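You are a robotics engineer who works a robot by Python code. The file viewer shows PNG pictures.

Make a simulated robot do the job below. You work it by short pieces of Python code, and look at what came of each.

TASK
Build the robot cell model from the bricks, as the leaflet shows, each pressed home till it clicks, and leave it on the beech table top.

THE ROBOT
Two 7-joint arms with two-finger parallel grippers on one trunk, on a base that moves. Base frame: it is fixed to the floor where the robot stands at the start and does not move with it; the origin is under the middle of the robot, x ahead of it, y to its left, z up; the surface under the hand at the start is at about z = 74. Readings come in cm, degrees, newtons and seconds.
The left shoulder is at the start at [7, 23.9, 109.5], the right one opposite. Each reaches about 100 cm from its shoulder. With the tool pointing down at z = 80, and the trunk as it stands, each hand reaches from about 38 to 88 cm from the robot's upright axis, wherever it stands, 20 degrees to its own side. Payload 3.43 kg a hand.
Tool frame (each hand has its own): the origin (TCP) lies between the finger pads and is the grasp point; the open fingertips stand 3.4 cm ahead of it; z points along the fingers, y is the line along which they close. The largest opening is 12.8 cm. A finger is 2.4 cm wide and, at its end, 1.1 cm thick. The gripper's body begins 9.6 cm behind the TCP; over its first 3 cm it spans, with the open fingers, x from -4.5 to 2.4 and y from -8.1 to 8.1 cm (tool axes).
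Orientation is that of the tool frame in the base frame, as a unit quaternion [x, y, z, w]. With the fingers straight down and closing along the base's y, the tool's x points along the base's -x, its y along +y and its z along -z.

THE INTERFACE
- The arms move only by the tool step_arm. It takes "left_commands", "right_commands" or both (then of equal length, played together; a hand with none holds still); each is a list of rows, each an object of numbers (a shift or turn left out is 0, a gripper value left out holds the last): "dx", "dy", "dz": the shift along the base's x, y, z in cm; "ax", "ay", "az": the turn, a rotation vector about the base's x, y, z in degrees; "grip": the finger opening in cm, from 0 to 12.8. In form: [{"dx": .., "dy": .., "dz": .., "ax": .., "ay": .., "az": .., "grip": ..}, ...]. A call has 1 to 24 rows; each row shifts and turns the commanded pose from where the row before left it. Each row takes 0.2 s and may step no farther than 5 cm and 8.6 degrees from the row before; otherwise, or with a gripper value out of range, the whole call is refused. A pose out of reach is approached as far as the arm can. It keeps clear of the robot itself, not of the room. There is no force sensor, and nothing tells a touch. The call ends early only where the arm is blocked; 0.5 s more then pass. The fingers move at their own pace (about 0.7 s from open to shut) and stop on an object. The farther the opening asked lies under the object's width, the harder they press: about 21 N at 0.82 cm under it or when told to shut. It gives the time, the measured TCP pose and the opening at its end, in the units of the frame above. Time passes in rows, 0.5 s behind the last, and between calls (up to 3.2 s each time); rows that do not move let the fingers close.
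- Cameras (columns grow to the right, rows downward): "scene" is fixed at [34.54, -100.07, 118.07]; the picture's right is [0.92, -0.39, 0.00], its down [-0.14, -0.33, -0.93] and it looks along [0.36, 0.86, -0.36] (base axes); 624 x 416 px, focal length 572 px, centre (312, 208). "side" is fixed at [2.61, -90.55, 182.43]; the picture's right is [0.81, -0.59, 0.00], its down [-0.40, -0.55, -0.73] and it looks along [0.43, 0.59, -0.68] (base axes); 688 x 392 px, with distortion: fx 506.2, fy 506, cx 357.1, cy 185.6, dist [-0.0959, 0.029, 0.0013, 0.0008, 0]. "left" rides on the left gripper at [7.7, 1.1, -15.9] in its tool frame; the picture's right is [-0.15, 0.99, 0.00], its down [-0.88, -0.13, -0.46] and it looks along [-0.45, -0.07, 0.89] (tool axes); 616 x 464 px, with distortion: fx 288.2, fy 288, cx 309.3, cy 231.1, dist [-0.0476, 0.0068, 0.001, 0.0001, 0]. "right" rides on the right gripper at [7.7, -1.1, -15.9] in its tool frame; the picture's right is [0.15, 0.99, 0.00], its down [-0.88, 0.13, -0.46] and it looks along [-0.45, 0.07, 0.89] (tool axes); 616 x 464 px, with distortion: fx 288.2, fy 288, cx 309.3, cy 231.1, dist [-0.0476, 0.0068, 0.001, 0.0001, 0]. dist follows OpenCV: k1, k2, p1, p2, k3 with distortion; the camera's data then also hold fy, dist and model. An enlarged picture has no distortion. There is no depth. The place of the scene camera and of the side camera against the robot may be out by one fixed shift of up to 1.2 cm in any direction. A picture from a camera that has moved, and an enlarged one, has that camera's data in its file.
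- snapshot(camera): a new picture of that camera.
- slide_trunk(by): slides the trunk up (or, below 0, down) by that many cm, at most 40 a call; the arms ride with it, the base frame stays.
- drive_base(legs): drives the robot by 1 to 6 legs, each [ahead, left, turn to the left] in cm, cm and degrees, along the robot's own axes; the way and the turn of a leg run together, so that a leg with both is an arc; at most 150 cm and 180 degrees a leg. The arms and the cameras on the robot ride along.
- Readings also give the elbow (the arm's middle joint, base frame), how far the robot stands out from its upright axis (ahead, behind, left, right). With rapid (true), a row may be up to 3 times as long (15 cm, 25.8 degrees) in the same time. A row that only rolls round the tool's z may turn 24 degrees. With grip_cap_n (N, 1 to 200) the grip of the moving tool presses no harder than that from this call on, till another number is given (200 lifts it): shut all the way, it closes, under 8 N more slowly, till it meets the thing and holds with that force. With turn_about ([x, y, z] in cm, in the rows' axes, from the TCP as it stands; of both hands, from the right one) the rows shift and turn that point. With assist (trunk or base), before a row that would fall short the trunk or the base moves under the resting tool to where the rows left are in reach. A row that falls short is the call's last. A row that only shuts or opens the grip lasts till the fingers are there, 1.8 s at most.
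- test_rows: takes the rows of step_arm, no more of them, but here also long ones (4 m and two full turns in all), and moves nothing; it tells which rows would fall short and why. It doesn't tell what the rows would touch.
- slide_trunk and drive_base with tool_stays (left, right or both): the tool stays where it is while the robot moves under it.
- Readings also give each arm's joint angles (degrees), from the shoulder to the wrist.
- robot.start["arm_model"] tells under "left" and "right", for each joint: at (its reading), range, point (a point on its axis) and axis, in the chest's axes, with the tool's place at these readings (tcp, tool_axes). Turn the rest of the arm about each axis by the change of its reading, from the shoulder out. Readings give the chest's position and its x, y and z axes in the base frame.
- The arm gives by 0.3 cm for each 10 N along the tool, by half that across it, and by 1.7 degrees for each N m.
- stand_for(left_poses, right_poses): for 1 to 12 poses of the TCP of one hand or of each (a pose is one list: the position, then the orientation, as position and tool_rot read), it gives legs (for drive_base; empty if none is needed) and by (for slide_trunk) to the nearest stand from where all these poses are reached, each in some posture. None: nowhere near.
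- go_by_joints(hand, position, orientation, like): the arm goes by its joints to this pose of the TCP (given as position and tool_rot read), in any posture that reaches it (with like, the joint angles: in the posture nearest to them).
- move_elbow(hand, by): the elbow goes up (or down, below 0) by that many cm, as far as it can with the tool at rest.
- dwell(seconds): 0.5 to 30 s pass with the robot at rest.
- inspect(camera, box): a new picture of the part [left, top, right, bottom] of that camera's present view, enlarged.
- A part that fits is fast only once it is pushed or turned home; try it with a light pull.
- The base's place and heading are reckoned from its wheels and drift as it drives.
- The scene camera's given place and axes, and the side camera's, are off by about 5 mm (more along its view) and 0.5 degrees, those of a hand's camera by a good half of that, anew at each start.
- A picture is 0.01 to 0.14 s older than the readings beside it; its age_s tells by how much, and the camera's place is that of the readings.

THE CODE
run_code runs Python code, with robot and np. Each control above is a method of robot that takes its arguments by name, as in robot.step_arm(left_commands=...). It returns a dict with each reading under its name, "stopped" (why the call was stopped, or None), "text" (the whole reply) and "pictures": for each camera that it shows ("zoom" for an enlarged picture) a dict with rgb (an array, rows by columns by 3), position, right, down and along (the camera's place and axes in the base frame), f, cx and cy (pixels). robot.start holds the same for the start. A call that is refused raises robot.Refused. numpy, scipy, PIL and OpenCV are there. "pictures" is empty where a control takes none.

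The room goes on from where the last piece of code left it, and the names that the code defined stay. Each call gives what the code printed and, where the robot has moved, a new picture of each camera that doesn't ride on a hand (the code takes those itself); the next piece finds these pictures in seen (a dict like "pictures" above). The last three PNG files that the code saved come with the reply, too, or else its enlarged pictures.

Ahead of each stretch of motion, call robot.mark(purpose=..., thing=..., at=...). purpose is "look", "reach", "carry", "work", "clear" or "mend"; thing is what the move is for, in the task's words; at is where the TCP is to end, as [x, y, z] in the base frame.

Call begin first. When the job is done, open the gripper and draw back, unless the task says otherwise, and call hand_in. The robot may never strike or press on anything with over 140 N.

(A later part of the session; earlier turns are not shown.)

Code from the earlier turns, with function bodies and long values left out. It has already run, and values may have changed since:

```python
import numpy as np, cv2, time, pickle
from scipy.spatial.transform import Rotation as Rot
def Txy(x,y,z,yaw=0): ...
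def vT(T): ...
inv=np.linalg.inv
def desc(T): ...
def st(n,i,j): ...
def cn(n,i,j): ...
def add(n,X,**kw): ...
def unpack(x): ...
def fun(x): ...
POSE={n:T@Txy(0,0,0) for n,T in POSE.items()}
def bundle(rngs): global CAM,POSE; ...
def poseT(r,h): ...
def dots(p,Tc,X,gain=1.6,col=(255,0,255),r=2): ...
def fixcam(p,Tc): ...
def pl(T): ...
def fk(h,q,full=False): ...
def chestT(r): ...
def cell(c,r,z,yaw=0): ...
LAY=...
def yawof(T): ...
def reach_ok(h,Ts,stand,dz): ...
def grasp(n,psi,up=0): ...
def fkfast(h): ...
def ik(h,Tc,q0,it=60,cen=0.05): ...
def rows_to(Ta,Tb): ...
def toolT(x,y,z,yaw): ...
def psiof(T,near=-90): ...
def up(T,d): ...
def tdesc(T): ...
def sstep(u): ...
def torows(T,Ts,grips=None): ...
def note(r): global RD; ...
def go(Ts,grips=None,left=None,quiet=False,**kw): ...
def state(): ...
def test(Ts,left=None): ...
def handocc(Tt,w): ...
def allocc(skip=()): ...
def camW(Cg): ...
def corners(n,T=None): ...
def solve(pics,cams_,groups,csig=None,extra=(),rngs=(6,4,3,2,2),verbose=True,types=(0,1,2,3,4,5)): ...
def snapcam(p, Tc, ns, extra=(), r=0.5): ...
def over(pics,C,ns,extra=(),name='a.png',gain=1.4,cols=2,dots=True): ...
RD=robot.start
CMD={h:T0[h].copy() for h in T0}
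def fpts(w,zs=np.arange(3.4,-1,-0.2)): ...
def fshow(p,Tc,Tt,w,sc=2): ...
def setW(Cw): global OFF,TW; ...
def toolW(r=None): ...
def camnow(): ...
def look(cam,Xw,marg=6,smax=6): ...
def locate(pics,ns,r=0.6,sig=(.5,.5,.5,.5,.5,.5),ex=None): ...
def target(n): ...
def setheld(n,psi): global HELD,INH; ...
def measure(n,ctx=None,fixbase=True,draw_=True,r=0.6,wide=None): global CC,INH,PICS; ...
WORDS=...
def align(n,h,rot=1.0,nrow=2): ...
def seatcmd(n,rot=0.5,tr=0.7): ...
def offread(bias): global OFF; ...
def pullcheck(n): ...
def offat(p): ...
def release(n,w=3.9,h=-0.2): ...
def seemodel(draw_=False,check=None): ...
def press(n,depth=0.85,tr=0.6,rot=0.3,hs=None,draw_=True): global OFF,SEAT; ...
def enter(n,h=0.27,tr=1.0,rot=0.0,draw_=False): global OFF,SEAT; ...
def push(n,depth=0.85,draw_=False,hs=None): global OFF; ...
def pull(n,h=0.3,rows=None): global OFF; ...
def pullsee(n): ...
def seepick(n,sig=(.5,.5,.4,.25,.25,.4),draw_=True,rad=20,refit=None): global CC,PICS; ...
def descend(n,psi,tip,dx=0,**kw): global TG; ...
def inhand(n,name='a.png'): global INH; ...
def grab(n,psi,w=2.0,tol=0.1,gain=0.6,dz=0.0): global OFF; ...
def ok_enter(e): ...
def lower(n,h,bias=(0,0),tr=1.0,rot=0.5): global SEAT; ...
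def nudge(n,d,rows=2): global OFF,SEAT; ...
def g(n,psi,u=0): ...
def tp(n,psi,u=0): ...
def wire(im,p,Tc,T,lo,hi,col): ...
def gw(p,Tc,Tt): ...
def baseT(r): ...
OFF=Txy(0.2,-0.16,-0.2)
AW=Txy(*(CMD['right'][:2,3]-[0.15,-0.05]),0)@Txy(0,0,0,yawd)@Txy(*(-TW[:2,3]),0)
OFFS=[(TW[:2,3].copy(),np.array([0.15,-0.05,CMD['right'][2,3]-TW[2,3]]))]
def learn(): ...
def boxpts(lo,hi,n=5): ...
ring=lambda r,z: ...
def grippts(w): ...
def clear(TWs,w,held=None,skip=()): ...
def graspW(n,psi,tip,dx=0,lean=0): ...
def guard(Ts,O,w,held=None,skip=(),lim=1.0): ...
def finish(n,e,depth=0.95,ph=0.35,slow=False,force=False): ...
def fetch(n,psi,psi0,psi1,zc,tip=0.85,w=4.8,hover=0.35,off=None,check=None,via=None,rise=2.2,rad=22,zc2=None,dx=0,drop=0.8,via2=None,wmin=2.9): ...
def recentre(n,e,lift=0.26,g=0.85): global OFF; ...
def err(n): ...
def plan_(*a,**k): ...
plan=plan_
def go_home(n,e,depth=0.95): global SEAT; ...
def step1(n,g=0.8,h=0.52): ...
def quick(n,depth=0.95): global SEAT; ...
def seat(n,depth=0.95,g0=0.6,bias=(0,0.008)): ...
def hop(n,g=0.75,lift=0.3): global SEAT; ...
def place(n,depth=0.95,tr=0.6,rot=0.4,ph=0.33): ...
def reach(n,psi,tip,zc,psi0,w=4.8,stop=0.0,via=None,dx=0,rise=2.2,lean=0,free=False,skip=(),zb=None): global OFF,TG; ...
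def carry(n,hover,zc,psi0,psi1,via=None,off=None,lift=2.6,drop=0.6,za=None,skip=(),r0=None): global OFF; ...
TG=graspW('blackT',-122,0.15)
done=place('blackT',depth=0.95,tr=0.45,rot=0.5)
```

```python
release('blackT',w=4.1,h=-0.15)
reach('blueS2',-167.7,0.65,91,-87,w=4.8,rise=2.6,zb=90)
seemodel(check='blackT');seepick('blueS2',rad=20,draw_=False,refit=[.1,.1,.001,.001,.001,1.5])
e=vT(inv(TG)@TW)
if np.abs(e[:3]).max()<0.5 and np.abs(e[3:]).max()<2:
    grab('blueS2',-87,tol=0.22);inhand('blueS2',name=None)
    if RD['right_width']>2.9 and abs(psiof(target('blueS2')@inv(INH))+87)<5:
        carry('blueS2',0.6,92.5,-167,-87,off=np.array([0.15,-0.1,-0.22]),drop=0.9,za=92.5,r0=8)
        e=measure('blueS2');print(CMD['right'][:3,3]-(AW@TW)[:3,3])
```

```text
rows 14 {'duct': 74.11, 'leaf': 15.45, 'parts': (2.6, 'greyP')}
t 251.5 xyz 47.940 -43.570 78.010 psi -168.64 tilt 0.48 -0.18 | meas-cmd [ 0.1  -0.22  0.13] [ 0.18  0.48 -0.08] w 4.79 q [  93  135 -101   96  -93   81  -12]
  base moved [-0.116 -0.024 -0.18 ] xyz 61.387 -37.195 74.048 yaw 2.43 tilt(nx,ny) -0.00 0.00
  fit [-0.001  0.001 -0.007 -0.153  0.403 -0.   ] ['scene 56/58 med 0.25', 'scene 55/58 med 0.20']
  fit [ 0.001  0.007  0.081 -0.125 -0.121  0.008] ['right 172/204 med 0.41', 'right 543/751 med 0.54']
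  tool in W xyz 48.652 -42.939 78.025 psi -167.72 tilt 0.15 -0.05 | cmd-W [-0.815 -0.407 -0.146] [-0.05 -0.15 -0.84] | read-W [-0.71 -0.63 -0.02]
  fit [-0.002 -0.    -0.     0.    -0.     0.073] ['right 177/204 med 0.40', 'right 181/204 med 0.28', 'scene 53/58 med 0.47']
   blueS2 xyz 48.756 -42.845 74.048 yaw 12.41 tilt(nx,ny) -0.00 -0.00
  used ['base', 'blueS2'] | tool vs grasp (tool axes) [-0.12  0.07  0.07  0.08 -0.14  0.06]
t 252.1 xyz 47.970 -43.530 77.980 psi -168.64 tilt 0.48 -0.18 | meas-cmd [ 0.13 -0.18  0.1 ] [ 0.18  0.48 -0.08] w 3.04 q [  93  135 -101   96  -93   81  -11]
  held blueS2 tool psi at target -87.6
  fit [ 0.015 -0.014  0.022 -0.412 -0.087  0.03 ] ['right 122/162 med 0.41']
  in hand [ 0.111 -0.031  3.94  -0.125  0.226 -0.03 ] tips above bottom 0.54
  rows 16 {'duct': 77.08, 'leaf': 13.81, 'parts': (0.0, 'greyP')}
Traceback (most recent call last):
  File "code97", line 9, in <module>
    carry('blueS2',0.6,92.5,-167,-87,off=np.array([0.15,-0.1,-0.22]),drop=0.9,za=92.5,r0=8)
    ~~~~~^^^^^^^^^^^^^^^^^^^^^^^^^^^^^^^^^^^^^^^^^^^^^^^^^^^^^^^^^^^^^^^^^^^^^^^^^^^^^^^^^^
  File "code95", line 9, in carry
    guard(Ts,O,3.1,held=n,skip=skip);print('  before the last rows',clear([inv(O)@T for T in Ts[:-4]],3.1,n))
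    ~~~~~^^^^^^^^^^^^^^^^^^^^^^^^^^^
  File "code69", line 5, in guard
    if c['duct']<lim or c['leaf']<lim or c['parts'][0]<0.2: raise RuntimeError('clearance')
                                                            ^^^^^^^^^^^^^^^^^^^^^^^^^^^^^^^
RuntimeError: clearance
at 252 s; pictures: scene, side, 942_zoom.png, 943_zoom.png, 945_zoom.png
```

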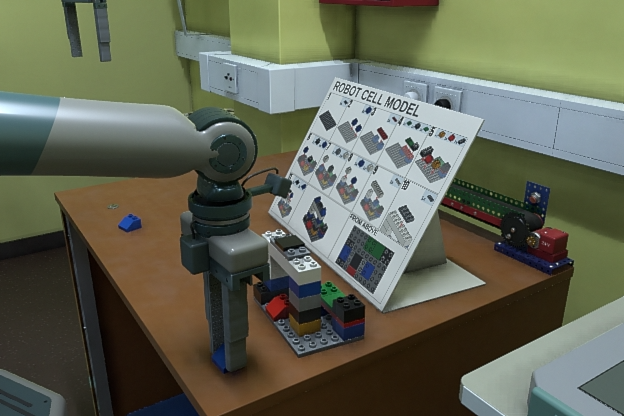

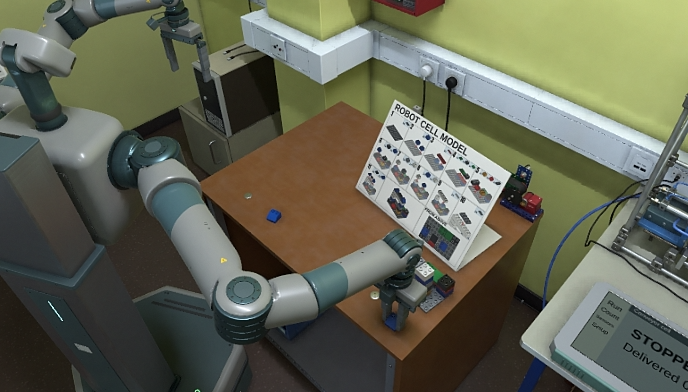

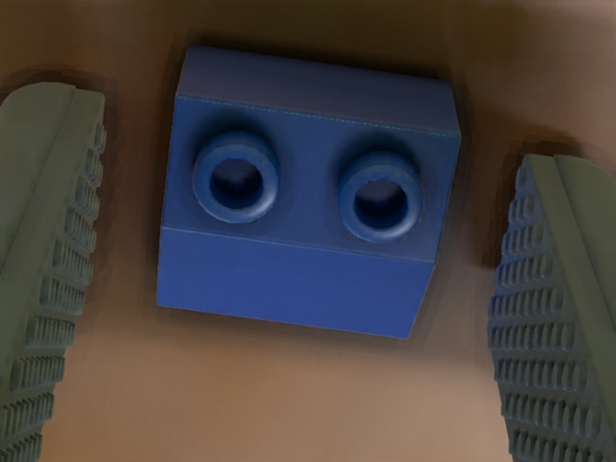

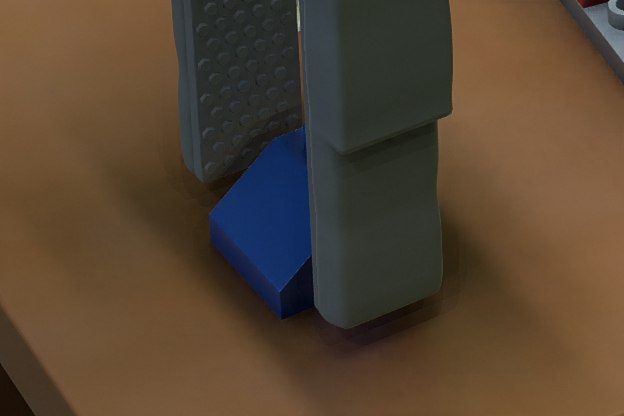

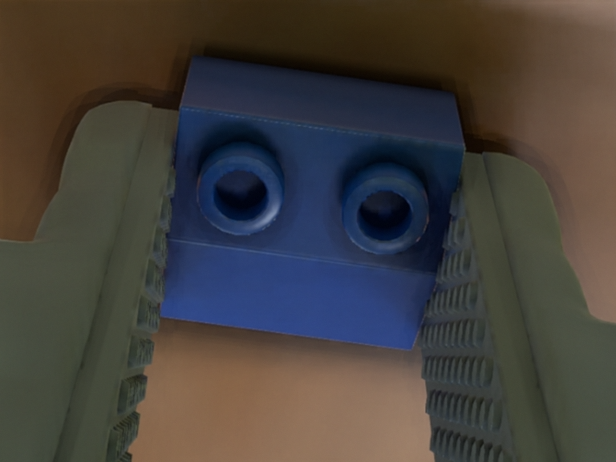

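```python
import inspect as _i
print(CMD['right'])
print(target('blueS2'), target('blueS1'))
print(LAY)
print(POSE)
```

```text
[[  0.98    0.198   0.     47.837]
 [  0.198  -0.98    0.    -43.346]
 [  0.      0.     -1.     77.879]
 [  0.      0.      0.      1.   ]]
[[ -0.042  -0.999  -0.     59.924]
 [  0.999  -0.042   0.    -40.46 ]
 [ -0.     -0.      1.     84.288]
 [  0.      0.      0.      1.   ]] [[  0.042   0.999  -0.     59.517]
 [ -0.999   0.042   0.    -30.869]
 [  0.      0.      1.     84.288]
 [  0.      0.      0.      1.   ]]
{'blueA': array([[ 1.  ,  0.  ,  0.  ,  3.2 ],
       [ 0.  ,  1.  ,  0.  , -6.4 ],
       [ 0.  ,  0.  ,  1.  ,  0.64],
       [ 0.  ,  0.  ,  0.  ,  1.  ]]), 'blueB': array([[1.  , 0.  , 0.  , 3.2 ],
       [0.  , 1.  , 0.  , 0.  ],
       [0.  , 0.  , 1.  , 0.64],
       [0.  , 0.  , 0.  , 1.  ]]), 'redP': array([[ 1.  ,  0.  ,  0.  ,  3.2 ],
       [ 0.  ,  1.  ,  0.  , -3.2 ],
       [ 0.  ,  0.  ,  1.  ,  2.56],
       [ 0.  ,  0.  ,  0.  ,  1.  ]]), 'greenP': array([[1. , 0. , 0. , 3.2],
       [0. , 1. , 0. , 0. ],
       [0. , 0. , 1. , 3.2],
       [0. , 0. , 0. , 1. ]]), 'greenT': array([[ 1. ,  0. ,  0. ,  3.2],
       [ 0. ,  1. ,  0. , -3.2],
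       [ 0. ,  0. ,  1. ,  3.2],
       [ 0. ,  0. ,  0. ,  1. ]]), 'blackA': array([[ 1. ,  0. ,  0. ,  3.2],
       [ 0. ,  1. ,  0. , -6.4],
       [ 0. ,  0. ,  1. ,  3.2],
       [ 0. ,  0. ,  0. ,  1. ]]), 'yellow': array([[ 1.  ,  0.  ,  0.  , -1.6 ],
       [ 0.  ,  1.  ,  0.  , -3.2 ],
       [ 0.  ,  0.  ,  1.  ,  0.64],
       [ 0.  ,  0.  ,  0.  ,  1.  ]]), 'redS': array([[ 1.  ,  0.  ,  0.  , -3.2 ],
       [ 0.  ,  1.  ,  0.  ,  1.6 ],
       [ 0.  ,  0.  ,  1.  ,  0.64],
       [ 0.  ,  0.  ,  0.  ,  1.  ]]), 'black4': array([[ 0.  , -1.  ,  0.  , -1.6 ],
       [ 1.  ,  0.  ,  0.  ,  6.4 ],
       [ 0.  ,  0.  ,  1.  ,  0.64],
       [ 0.  ,  0.  ,  0.  ,  1.  ]]), 'blackB': array([[ 1.  ,  0.  ,  0.  , -1.6 ],
       [ 0.  ,  1.  ,  0.  , -3.2 ],
       [ 0.  ,  0.  ,  1.  ,  2.56],
       [ 0.  ,  0.  ,  0.  ,  1.  ]]), 'blueC': array([[ 1.  ,  0.  ,  0.  , -1.6 ],
       [ 0.  ,  1.  ,  0.  ,  6.4 ],
       [ 0.  ,  0.  ,  1.  ,  2.56],
       [ 0.  ,  0.  ,  0.  ,  1.  ]]), 'grey': array([[ 1.  ,  0.  ,  0.  , -1.6 ],
       [ 0.  ,  1.  ,  0.  , -3.2 ],
       [ 0.  ,  0.  ,  1.  ,  4.48],
       [ 0.  ,  0.  ,  0.  ,  1.  ]]), 'whiteA': array([[ 1.  ,  0.  ,  0.  , -1.6 ],
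       [ 0.  ,  1.  ,  0.  ,  6.4 ],
       [ 0.  ,  0.  ,  1.  ,  4.48],
       [ 0.  ,  0.  ,  0.  ,  1.  ]]), 'blueD': array([[ 1. ,  0. ,  0. , -1.6],
       [ 0. ,  1. ,  0. , -3.2],
       [ 0. ,  0. ,  1. ,  6.4],
       [ 0. ,  0. ,  0. ,  1. ]]), 'whiteB': array([[ 1. ,  0. ,  0. , -1.6],
       [ 0. ,  1. ,  0. ,  6.4],
       [ 0. ,  0. ,  1. ,  6.4],
       [ 0. ,  0. ,  0. ,  1. ]]), 'white8': array([[ 1.  ,  0.  ,  0.  , -1.6 ],
       [ 0.  ,  1.  ,  0.  ,  1.6 ],
       [ 0.  ,  0.  ,  1.  ,  8.32],
       [ 0.  ,  0.  ,  0.  ,  1.  ]]), 'greyP': array([[ 1.  ,  0.  ,  0.  , -1.6 ],
       [ 0.  ,  1.  ,  0.  ,  1.6 ],
       [ 0.  ,  0.  ,  1.  , 10.24],
       [ 0.  ,  0.  ,  0.  ,  1.  ]]), 'blackT': array([[ 1.  ,  0.  ,  0.  , -1.6 ],
       [ 0.  ,  1.  ,  0.  ,  1.6 ],
       [ 0.  ,  0.  ,  1.  , 10.88],
       [ 0.  ,  0.  ,  0.  ,  1.  ]]), 'blueS1': array([[ 0.  ,  1.  ,  0.  , -1.6 ],
       [-1.  ,  0.  , -0.  ,  6.4 ],
       [-0.  ,  0.  ,  1.  , 10.24],
       [ 0.  ,  0.  ,  0.  ,  1.  ]]), 'blueS2': array([[ 0.  , -1.  ,  0.  , -1.6 ],
       [ 1.  ,  0.  ,  0.  , -3.2 ],
       [ 0.  ,  0.  ,  1.  , 10.24],
       [ 0.  ,  0.  ,  0.  ,  1.  ]])}
{'base': array([[  0.999,  -0.042,  -0.   ,  61.387],
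       [  0.042,   0.999,   0.   , -37.195],
       [  0.   ,  -0.   ,   1.   ,  74.048],
       [  0.   ,   0.   ,   0.   ,   1.   ]]), 'blueA': array([[  0.999,  -0.042,  -0.   ,  64.855],
       [  0.042,   0.999,   0.   , -43.454],
       [  0.   ,  -0.   ,   1.   ,  74.688],
       [  0.   ,   0.   ,   0.   ,   1.   ]]), 'blueB': array([[  0.999,  -0.042,  -0.   ,  64.584],
       [  0.042,   0.999,   0.   , -37.06 ],
       [  0.   ,  -0.   ,   1.   ,  74.688],
       [  0.   ,   0.   ,   0.   ,   1.   ]]), 'blueC': array([[  0.999,  -0.042,  -0.   ,  59.517],
       [  0.042,   0.999,   0.   , -30.869],
       [  0.   ,  -0.   ,   1.   ,  76.608],
       [  0.   ,   0.   ,   0.   ,   1.   ]]), 'blueD': array([[  0.999,  -0.042,  -0.   ,  59.924],
       [  0.042,   0.999,   0.   , -40.46 ],
       [  0.   ,  -0.   ,   1.   ,  80.448],
       [  0.   ,   0.   ,   0.   ,   1.   ]]), 'redP': array([[  0.999,  -0.042,  -0.   ,  64.72 ],
       [  0.042,   0.999,   0.   , -40.257],
       [  0.   ,  -0.   ,   1.   ,  76.608],
       [  0.   ,   0.   ,   0.   ,   1.   ]]), 'greenP': array([[  0.999,  -0.042,  -0.   ,  64.584],
       [  0.042,   0.999,   0.   , -37.06 ],
       [  0.   ,  -0.   ,   1.   ,  77.248],
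       [  0.   ,   0.   ,   0.   ,   1.   ]]), 'greenT': array([[  0.999,  -0.042,  -0.   ,  64.72 ],
       [  0.042,   0.999,   0.   , -40.257],
       [  0.   ,  -0.   ,   1.   ,  77.248],
       [  0.   ,   0.   ,   0.   ,   1.   ]]), 'blackA': array([[  0.999,  -0.042,  -0.   ,  64.855],
       [  0.042,   0.999,   0.   , -43.454],
       [  0.   ,  -0.   ,   1.   ,  77.248],
       [  0.   ,   0.   ,   0.   ,   1.   ]]), 'blackB': array([[  0.999,  -0.042,  -0.   ,  59.924],
       [  0.042,   0.999,   0.   , -40.46 ],
       [  0.   ,  -0.   ,   1.   ,  76.608],
       [  0.   ,   0.   ,   0.   ,   1.   ]]), 'yellow': array([[  0.999,  -0.042,  -0.   ,  59.924],
       [  0.042,   0.999,   0.   , -40.46 ],
       [  0.   ,  -0.   ,   1.   ,  74.688],
       [  0.   ,   0.   ,   0.   ,   1.   ]]), 'redS': array([[  0.999,  -0.042,  -0.   ,  58.122],
       [  0.042,   0.999,   0.   , -35.732],
       [  0.   ,  -0.   ,   1.   ,  74.688],
       [  0.   ,   0.   ,   0.   ,   1.   ]]), 'black4': array([[ -0.042,  -0.999,  -0.   ,  59.517],
       [  0.999,  -0.042,   0.   , -30.869],
       [ -0.   ,  -0.   ,   1.   ,  74.688],
       [  0.   ,   0.   ,   0.   ,   1.   ]]), 'grey': array([[  0.999,  -0.042,  -0.   ,  59.924],
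       [  0.042,   0.999,   0.   , -40.46 ],
       [  0.   ,  -0.   ,   1.   ,  78.528],
       [  0.   ,   0.   ,   0.   ,   1.   ]]), 'whiteA': array([[  0.999,  -0.042,  -0.   ,  59.517],
       [  0.042,   0.999,   0.   , -30.869],
       [  0.   ,  -0.   ,   1.   ,  78.528],
       [  0.   ,   0.   ,   0.   ,   1.   ]]), 'whiteB': array([[  0.999,  -0.042,  -0.   ,  59.517],
       [  0.042,   0.999,   0.   , -30.869],
       [  0.   ,  -0.   ,   1.   ,  80.448],
       [  0.   ,   0.   ,   0.   ,   1.   ]]), 'white8': array([[  0.999,  -0.042,  -0.   ,  59.72 ],
       [  0.042,   0.999,   0.   , -35.664],
       [  0.   ,  -0.   ,   1.   ,  82.368],
       [  0.   ,   0.   ,   0.   ,   1.   ]]), 'greyP': array([[  0.999,  -0.042,  -0.   ,  59.72 ],
       [  0.042,   0.999,   0.   , -35.664],
       [  0.   ,  -0.   ,   1.   ,  84.288],
       [  0.   ,   0.   ,   0.   ,   1.   ]]), 'blackT': array([[  0.999,  -0.042,  -0.   ,  59.72 ],
       [  0.042,   0.999,   0.   , -35.664],
       [  0.   ,  -0.   ,   1.   ,  84.928],
       [  0.   ,   0.   ,   0.   ,   1.   ]]), 'blueS1': array([[ 0.917, -0.4  ,  0.   , 42.742],
       [ 0.4  ,  0.917,  0.   ,  5.335],
       [ 0.   ,  0.   ,  1.   , 74.048],
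       [ 0.   ,  0.   ,  0.   ,  1.   ]]), 'blueS2': array([[  0.977,  -0.213,  -0.002,  48.744],
       [  0.213,   0.977,   0.   , -42.882],
       [  0.002,  -0.001,   1.   ,  74.085],
       [  0.   ,   0.   ,   0.   ,   1.   ]])}
at 252 s; pictures: none, as the robot has not moved
```

```python
carry('blueS2',0.65,92.5,-167,-87,off=np.array([0.15,-0.1,-0.22]),drop=0.9,za=92.5,r0=8,skip=['greyP'])
e=measure('blueS2')
```

```text
rows 16 {'duct': 77.08, 'leaf': 13.84, 'parts': (0.68, 'white8')}
  before the last rows {'duct': 78.61, 'leaf': 17.84, 'parts': (3.32, 'greyP')}
t 255.8 xyz 59.000 -41.450 89.540 psi -88.38 tilt 0.32 0.17 | meas-cmd [-0.06 -0.2   0.45] [0.06 0.2  0.12] w 3.04 q [ 84 121 -83  85 -88  92 -89]
  fit [-0.027 -0.015  0.     0.     0.     0.027] ['scene 2306/2717 med 0.41', 'scene 560/743 med 0.52']
  base moved [-0.001  0.009  0.     0.     0.     0.027]
  fit [-0.     0.012 -0.016  0.174 -0.135  0.01 ] ['right 1397/1912 med 0.54', 'right 140/182 med 0.55']
  tool in W xyz 59.882 -40.660 89.334 psi -87.67 tilt 0.26 0.08 | cmd-W [-0.822 -0.588 -0.245] [-0.15 -0.15 -0.83] | read-W [-0.88 -0.79  0.21]
  fit [-0.01  -0.001 -0.028  0.228 -0.285  0.246] ['right 115/161 med 0.56', 'scene 87/101 med 0.25']
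  part vs target (plate axes) [-0.099 -0.11   1.078  0.44   0.367  0.148]
at 256 s; pictures: scene, side, a.png
```

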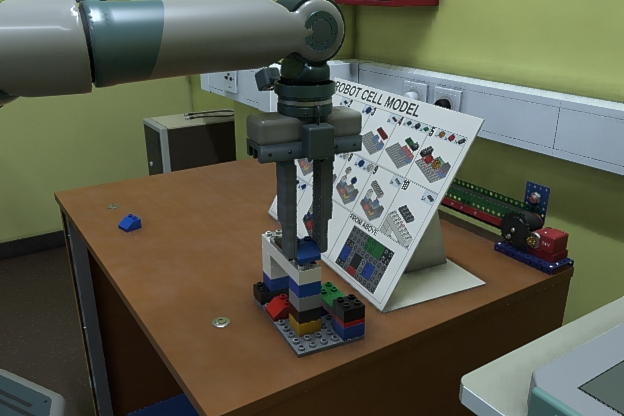

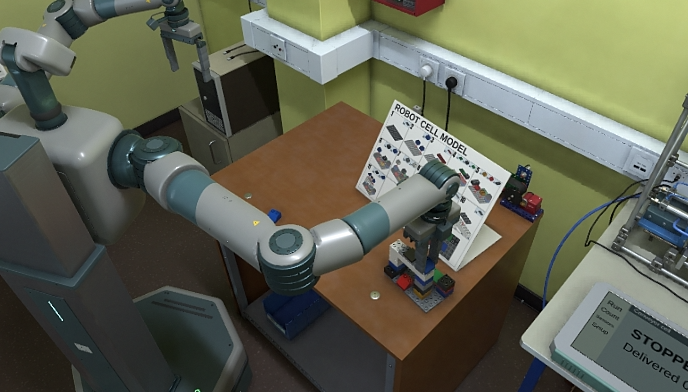

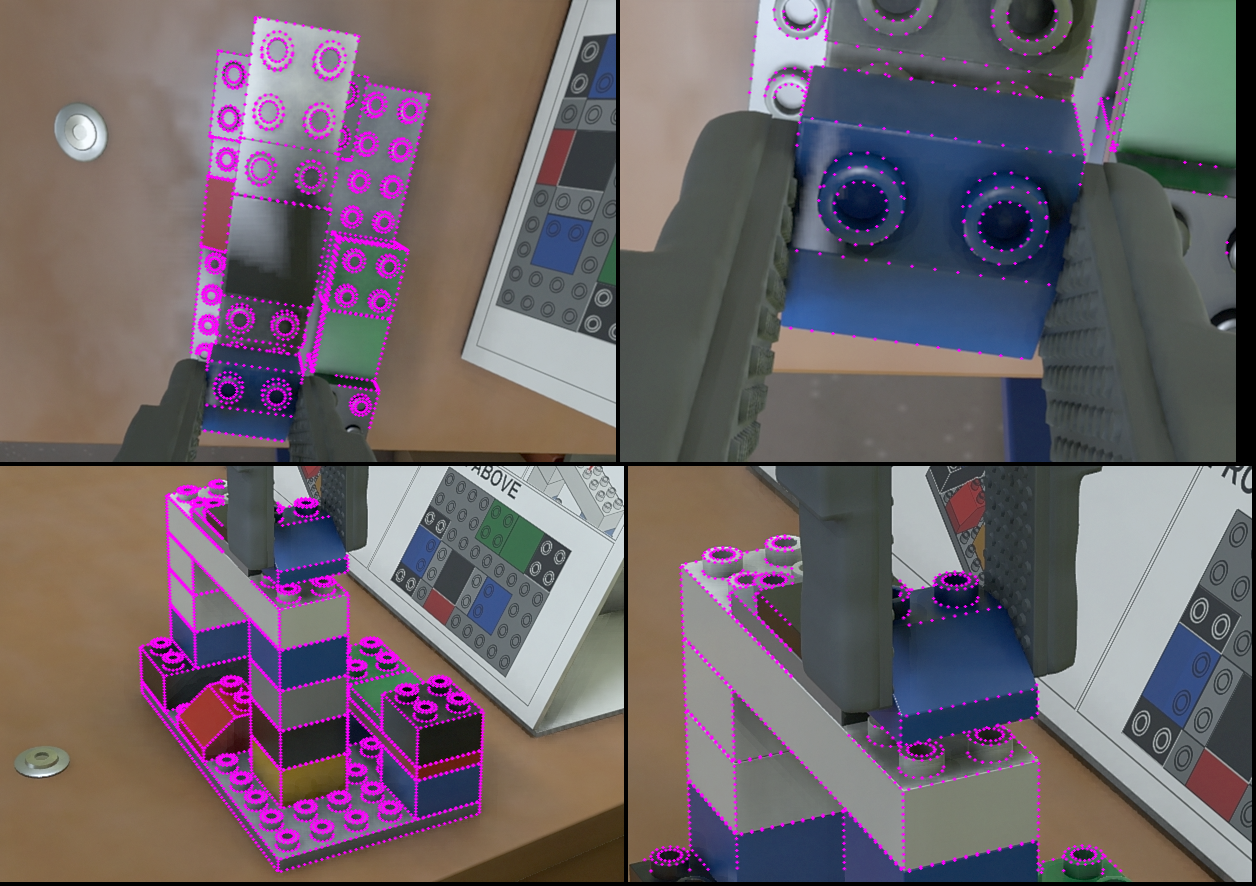

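```python
e=lower('blueS2',0.56,bias=(0,-0.01),tr=0.7)
```

```text
t 256.7 xyz 59.190 -41.460 88.930 psi -88.38 tilt 0.07 0.57 | meas-cmd [ 0.07 -0.29  0.36] [-0.12  0.14  0.19] w 3.04 q [ 85 121 -84  85 -88  91 -89]
  fit [0.038 0.034 0.    0.    0.    0.013] ['scene 2236/2610 med 0.40', 'scene 541/702 med 0.54']
  base moved [-0.001 -0.002  0.     0.     0.     0.013]
  fit [ 0.011  0.003 -0.042 -0.01   0.202 -0.014] ['right 1380/1900 med 0.52', 'right 134/177 med 0.61']
  tool in W xyz 59.976 -40.587 88.854 psi -87.64 tilt -0.10 0.27 | cmd-W [-0.859 -0.581 -0.283] [-0.17  0.03 -0.93] | read-W [-0.79 -0.87  0.08]
  fit [ 0.002 -0.004 -0.003 -0.167  0.024 -0.067] ['right 116/161 med 0.63', 'scene 83/101 med 0.33']
  part vs target (plate axes) [ 0.026 -0.05   0.595  0.211 -0.156  0.099]
  asked [ 0.057  0.081 -0.518] got [ 0.094  0.073 -0.48 ]
at 257 s; pictures: scene, side, a.png
```

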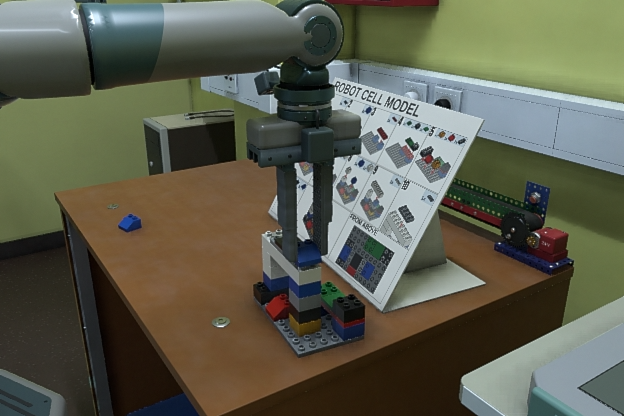

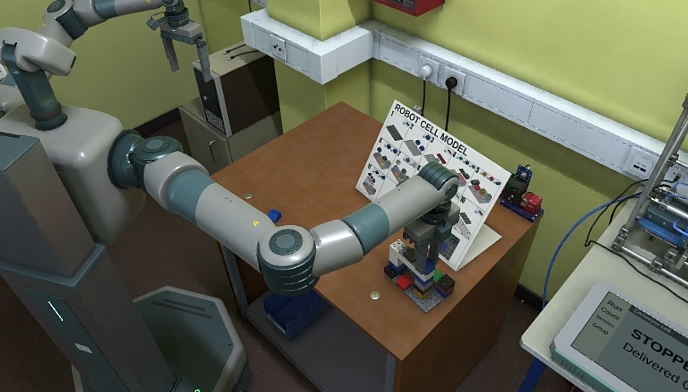

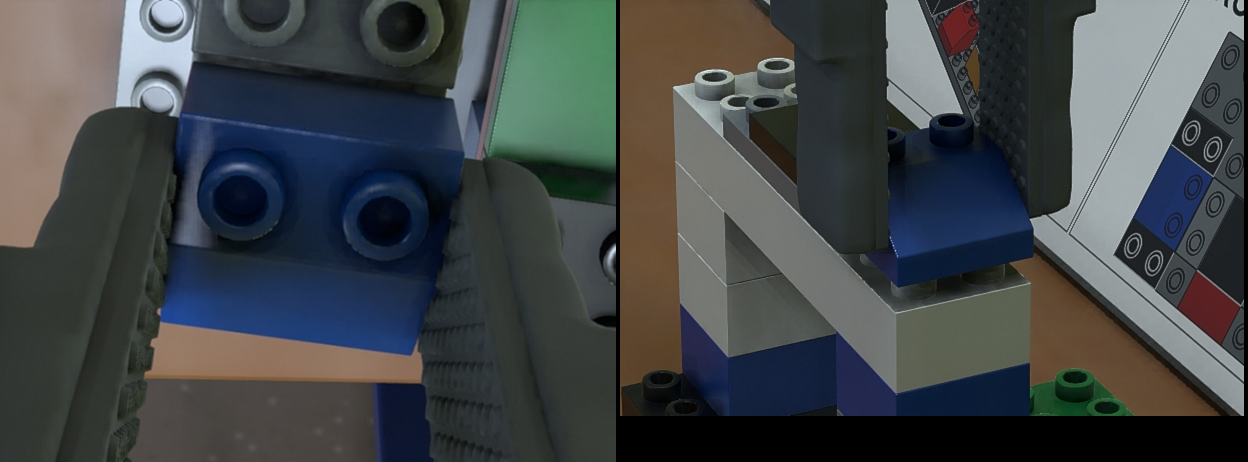

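```python
ok=place('blueS2',depth=0.95,tr=0.7);print('OK',ok)
```

```text
t 257.5 xyz 59.140 -41.260 88.810 psi -88.54 tilt 0.15 0.97 | meas-cmd [ 0.04 -0.13  0.57] [-0.44  0.16  0.07] w 3.04 q [ 84 121 -84  86 -88  91 -88]
  fit [ 0.004  0.008  0.    -0.     0.    -0.163] ['scene 2234/2585 med 0.39', 'scene 561/717 med 0.53']
  base moved [-0.034  0.037  0.    -0.     0.    -0.163]
  fit [ 0.052  0.039 -0.11  -0.333 -0.217 -0.14 ] ['right 1375/1896 med 0.53', 'right 144/179 med 0.52']
  tool in W xyz 59.921 -40.460 88.625 psi -87.65 tilt 0.15 0.73 | cmd-W [-0.819 -0.669 -0.389] [ 0.2  -0.17 -0.96] | read-W [-0.78 -0.8   0.18]
  fit [-0.003  0.003  0.006  0.084 -0.038  0.034] ['right 102/149 med 0.65', 'scene 87/102 med 0.28']
  part vs target (plate axes) [-0.002  0.004  0.372 -0.203  0.196  0.282]
  asked [-0.016  0.039 -0.335] got [-0.055  0.127 -0.229]
t 258.5 xyz 59.140 -41.200 88.330 psi -88.54 tilt 0.07 0.89 | meas-cmd [ 0.04 -0.07  1.3 ] [-0.36  0.08  0.07] w 3.04 q [ 84 121 -85  85 -88  90 -89]
  fit [ 0.034  0.032  0.    -0.     0.     0.008] ['scene 2241/2571 med 0.38', 'scene 571/724 med 0.50']
  base moved [-0.005 -0.004  0.    -0.     0.     0.008]
  fit [ 0.032 -0.033  0.013 -0.204  0.027 -0.219] ['right 1372/1882 med 0.52', 'right 135/175 med 0.52']
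  tool in W xyz 59.908 -40.466 88.270 psi -87.73 tilt -0.00 0.74 | cmd-W [-0.806 -0.663 -1.244] [ 0.21 -0.02 -0.88] | read-W [-0.77 -0.73  0.06]
  fit [-0.     0.005 -0.006  0.197 -0.087 -0.01 ] ['right 99/147 med 0.58', 'scene 78/102 med 0.21']
  part vs target (plate axes) [-0.005  0.002  0.01  -0.126  0.243  0.189]
  slip [-0.    0.   -0.01  0.2  -0.09 -0.01]
t 259.5 xyz 59.080 -41.170 88.530 psi -88.70 tilt 0.48 0.98 | meas-cmd [-0.02 -0.04  0.22] [-0.45  0.48 -0.09] w 3.04 q [ 84 121 -84  86 -88  91 -88]
  fit [-0.    -0.    -0.015  0.019 -0.063  0.011] ['scene 91/103 med 0.35']
  PULL: model lifted under the part by 0.263, part above its seat -0.015 [-0.   -0.02  0.26  0.33  0.18  0.02]
OK True
at 259 s; pictures: scene, side, a.png, b.png
```

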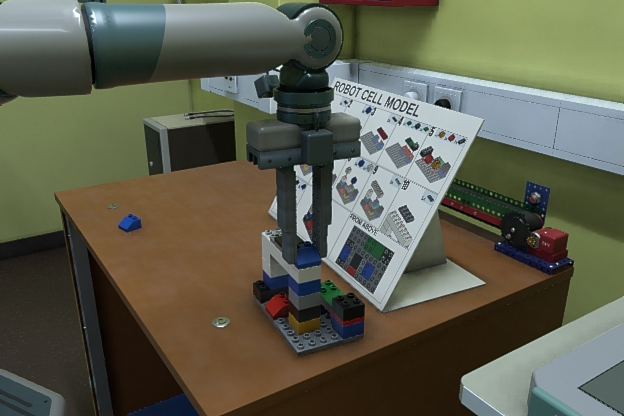

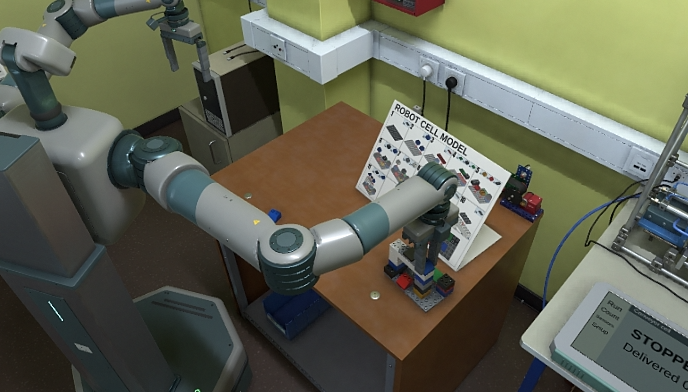

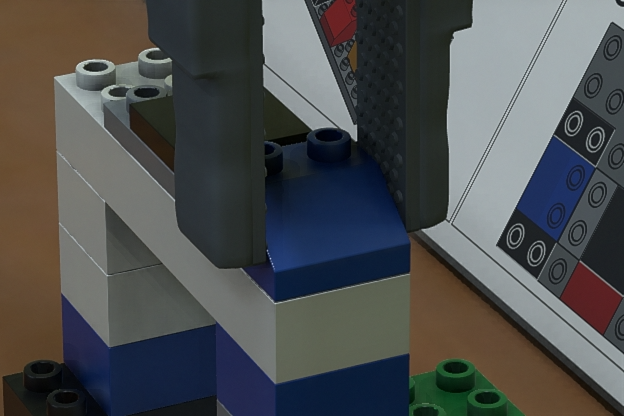

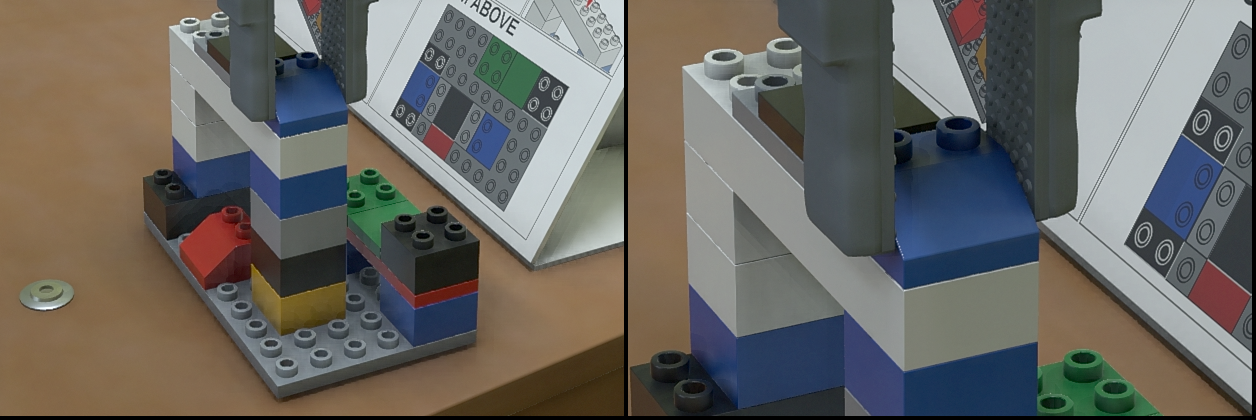

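```python
release('blueS2',w=4.1,h=-0.15)
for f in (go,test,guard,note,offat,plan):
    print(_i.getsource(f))
print(RD)
```

```text
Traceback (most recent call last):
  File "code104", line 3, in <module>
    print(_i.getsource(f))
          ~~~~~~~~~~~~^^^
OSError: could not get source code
at 260 s; pictures: scene, side
```

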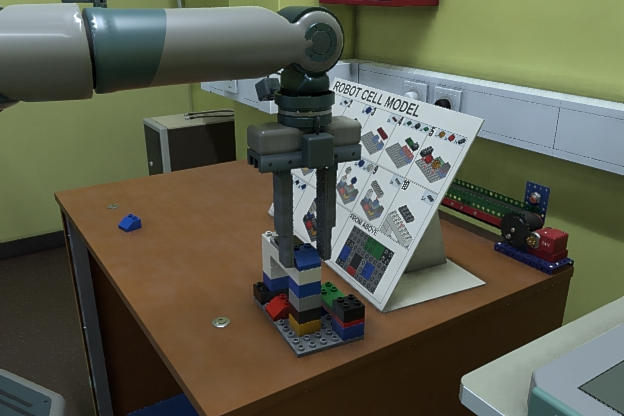

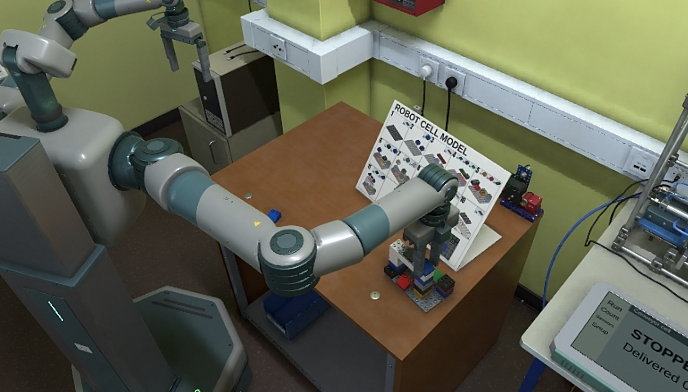

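```python
TGx=graspW('blueS1',23.6,0.65);O=Txy(*offat(TGx[:3,3]))@AW
Tp=O@TGx
print(desc(Tp), offat(TGx[:3,3]))
def p7(T): return [float(v) for v in np.r_[T[:3,3],Rot.from_matrix(T[:3,:3]).as_quat()]]
Tpl=Txy(0.15,-0.1,-0.22)@AW@target('blueS1')@inv(POSE['blueS1'])@TGx
print(desc(Tpl))
for poses in ([Tp],[Tp,up(Tp,3)],[Tp,up(Tp,3),up(Tp,6)],[Tp,up(Tp,3),Tpl,up(Tpl,4)]):
    r=robot.stand_for(right_poses=[p7(T) for T in poses]);print(r['text'])
a=CMD['right'][:3,3];b=Tp[:3,3]
Ts=plan(CMD['right'],Tp,via=[np.r_[a[:2],94],np.r_[b[:2],b[2]+6]],rad=[(3,7),(7,3.8)],turn=(3.6,3),near=(-88,23.6))
print(len(Ts),test(Ts))
```

```text
xyz 42.641 4.928 77.928 yaw -157.32 tilt(nx,ny) -0.00 -0.00 [ 0.236 -0.077 -0.17 ]
xyz 58.733 -31.516 88.118 yaw 91.42 tilt(nx,ny) -0.00 0.00
legs: []
by: 10.0
legs: [[-7.5, 0.0, 0.0]]
by: 0.0
legs: [[-7.5, 0.0, 0.0]]
by: 0.0
legs: [[-7.5, 0.0, 0.0]]
by: 0.0
20 right hand would fall short: row 15, 16, 17, 18 (row 15: joint 4 at its end (1 is at the shoulder); short by 3.4 cm and 7.0 degrees; the last pose is in reach with the trunk moved by 10.0 cm; with assist the robot looks for a place from which the rows are in reach)
at 260 s; pictures: scene, side
```

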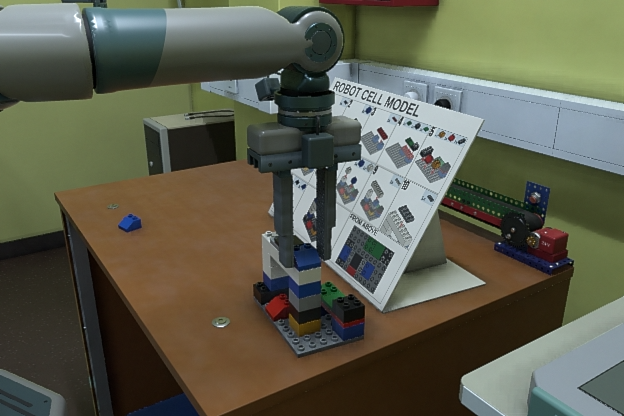

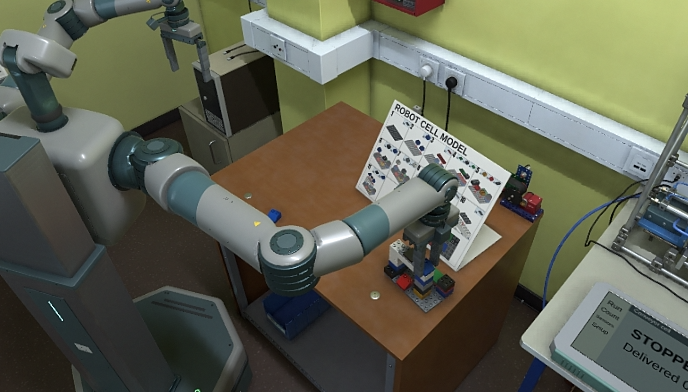

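```python
for d in (13,15,17,19):
    A=up(CMD['right'],d);a=A[:3,3]
    Ts=plan(A,Tp,via=[np.r_[b[:2],b[2]+5]],rad=[(9,2.8)],turn=(0.01,3),near=(-88,23.6))
    t1=test([up(T,-d) for T in Ts])
    c=Tpl[:3,3];Tb=up(Tpl,1.2)
    Ts2=plan(Tp,Tb,via=[np.r_[b[:2],b[2]+5],np.r_[0.5*(b[:2]+c[:2]),92.5],np.r_[c[:2],93]],rad=[(2.5,7),14,(7,3)],turn=(2.6,2),near=(23.6,-88))
    # test the carry with the reach as few long rows
    t2=test([up(T,-d) for T in Ts[3::4]+[Ts[-1]]+Ts2])
    print(d,len(Ts),t1[:200],'|',len(Ts2),t2[:200])
```

```text
13 19 every row is in reach | 19 right hand would fall short: row 4, 8, 9 (row 4: joint 4 at its end (1 is at the shoulder); short by 2.4 cm and 5.0 degrees; another posture of the arm reaches the last pose; with assist the robot loo
15 19 every row is in reach | 19 every row is in reach
17 19 every row is in reach | 19 every row is in reach
19 19 every row is in reach | 19 every row is in reach
at 260 s; pictures: scene, side
```

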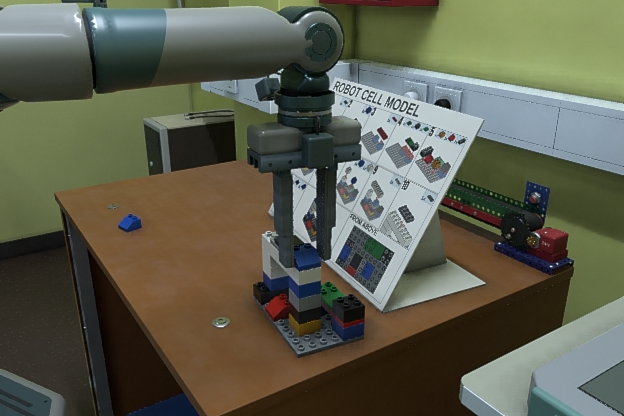

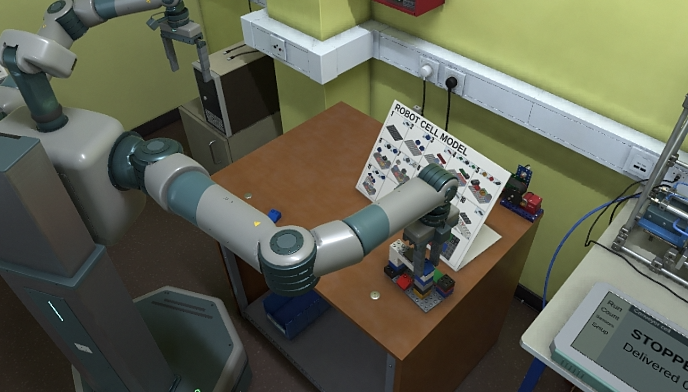

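```python
p0=np.array(RD['right_position']);c0=np.array(RD['chest position'])
robot.mark(purpose='clear',thing=WORDS['blueS2'],at=[float(v) for v in p0+[0,0,16]])
r=robot.slide_trunk(by=16);note(r);print(r['stopped'],r['text'])
p1=np.array(RD['right_position']);print(p1-p0,np.array(RD['chest position'])-c0)
CMD['right']=up(CMD['right'],16);CMD['left']=up(CMD['left'],16)
state()
seemodel(draw_=True,check='blueS2')
```

```text
None clock: 262.9
left_position: [42.72, 50.95, 119.88]
left_tool_rot: [-0.203, 0.979, -0.001, -0.003]
left_width: 12.79
left_joint angles: [104.9, 12.0, -82.6, 88.9, -75.3, 100.4, -115.5]
left_elbow: [15.37, 70.13, 136.71]
right_position: [59.21, -41.33, 104.13]
right_tool_rot: [0.699, 0.715, -0.009, 0.002]
right_width: 4.08
right_joint angles: [84.9, 121.1, -84.9, 85.7, -88.3, 91.1, -88.5]
right_elbow: [24.92, -39.64, 127.74]
trunk travel left (down, up): [-73.5, 20.5]
robot x, y, heading: [-3.65, 17.18, 38.4]
stands out: [62.4, 29.9, 36.2, 90.7]
chest position: [-3.44, 16.91, 125.34]
chest axes: [[0.785, 0.6194, -0.0023], [-0.6194, 0.785, 0.0025], [0.0034, -0.0006, 1.0]]
[ 0.1   0.05 15.98] [ 0.03 -0.13 16.26]
t 262.9 xyz 59.210 -41.330 104.130 psi -88.70 tilt 0.56 0.90 | meas-cmd [ 0.11 -0.2   0.3 ] [-0.37  0.57 -0.09] w 4.08 q [ 85 121 -85  86 -88  91 -88]
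  base moved [ 0.03  -0.016  0.017] xyz 61.376 -37.173 74.048 yaw 2.33 tilt(nx,ny) -0.00 0.00
  fit [-0.001 -0.003 -0.002  0.27  -0.018  0.035] ['scene 189/201 med 0.31', 'scene 189/201 med 0.31']
at 263 s; pictures: scene, side, c.png
```

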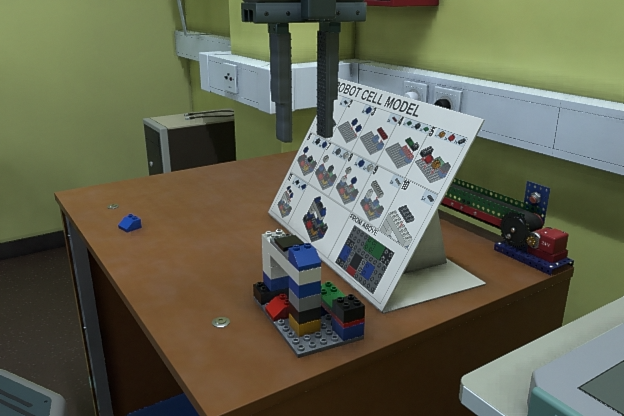

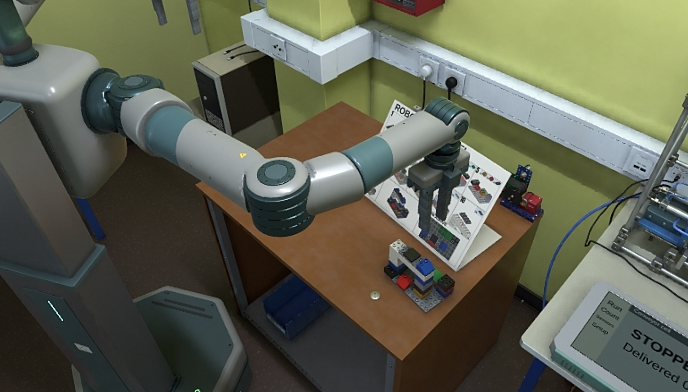

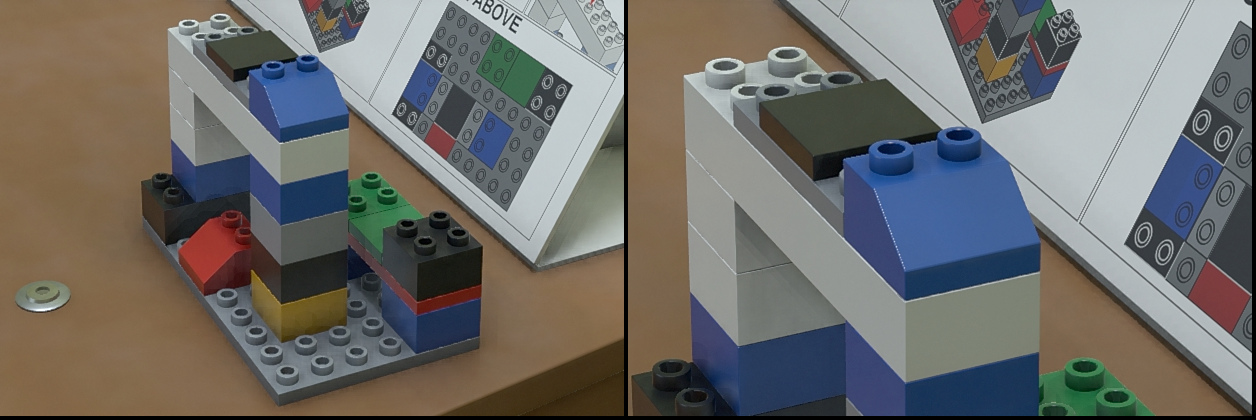

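```python
TGx=graspW('blueS1',23.6,0.65)
reach('blueS1',23.6,0.65,0,-88,w=5.2,stop=0.15,free=True,zb=TGx[2,3]+5.2)
seepick('blueS1',rad=20,draw_=True,refit=[.1,.1,.001,.001,.001,1.5])
```

```text
rows 17 {'duct': 50.25, 'leaf': 20.43, 'parts': (10.15, 'white8')}
t 267.2 xyz 42.760 4.760 78.410 psi 22.73 tilt -0.22 -0.05 | meas-cmd [ 0.12 -0.17  0.33] [ 0.05 -0.22  0.05] w 5.14 q [  70   77 -121  137 -135   62  -91]
  fit [-0.012 -0.018  0.003  0.123 -0.062  0.134] ['right 153/190 med 0.35', 'right 153/190 med 0.34']
  tool in W xyz 42.851 5.361 78.241 psi 23.43 tilt 0.11 0.06 | cmd-W [-0.209 -0.433 -0.162] [ 0.06 -0.11 -0.75] | read-W [-0.09 -0.6   0.17]
  fit [-0.     0.    -0.     0.    -0.     0.022] ['right 152/190 med 0.37', 'right 153/190 med 0.37', 'scene 74/81 med 0.28']
   blueS1 xyz 42.741 5.335 74.048 yaw 23.60 tilt(nx,ny) -0.00 -0.00
  used ['blueS1'] | tool vs grasp (tool axes) [-0.11 -0.02 -0.14  0.01  0.12  0.15]
at 267 s; pictures: scene, side, a.png
```

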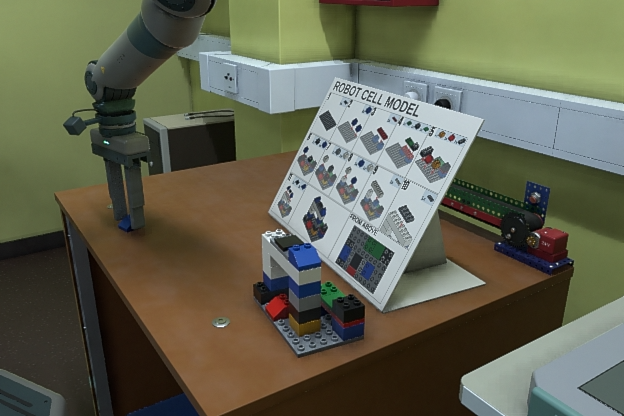

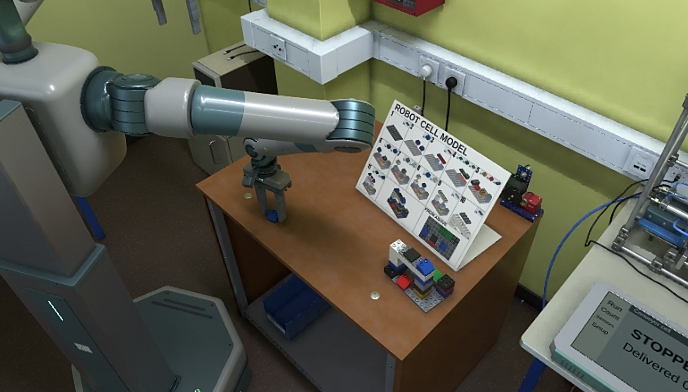

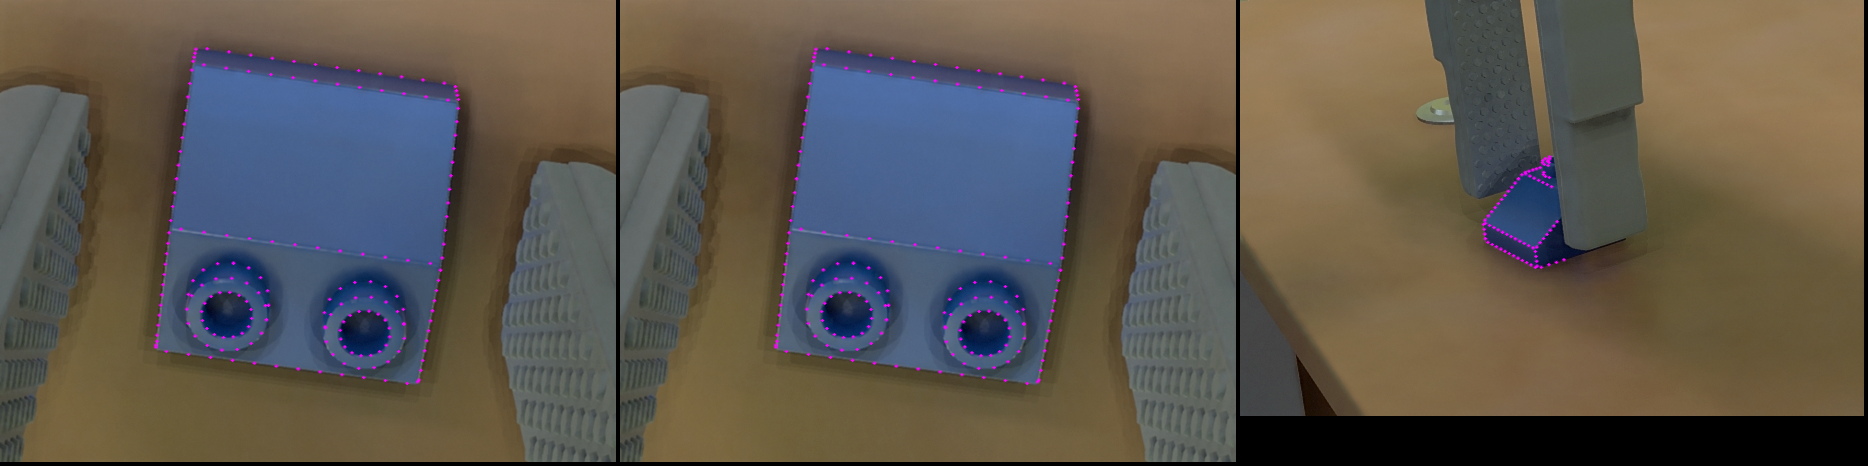

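```python
TG=graspW('blueS1',23.6,0.58)@Txy(-0.11,0,0)
print(vT(inv(TG)@TW).round(2))
grab('blueS1',-87)
inhand('blueS1')
```

```text
[-0.   -0.02 -0.21  0.01  0.12  0.17]
t 267.9 xyz 42.640 4.720 78.280 psi 22.73 tilt -0.22 -0.05 | meas-cmd [ 0.   -0.22  0.41] [ 0.05 -0.22  0.05] w 3.09 q [  69   77 -121  137 -135   62  -91]
  held blueS1 tool psi at target -87.7
  fit [ 0.077  0.019 -0.15   0.358 -0.067  0.248] ['right 111/164 med 0.46']
  in hand [-0.018 -0.031  4.115 -0.072 -0.188 -0.249] tips above bottom 0.72
at 268 s; pictures: scene, side, a.png
```

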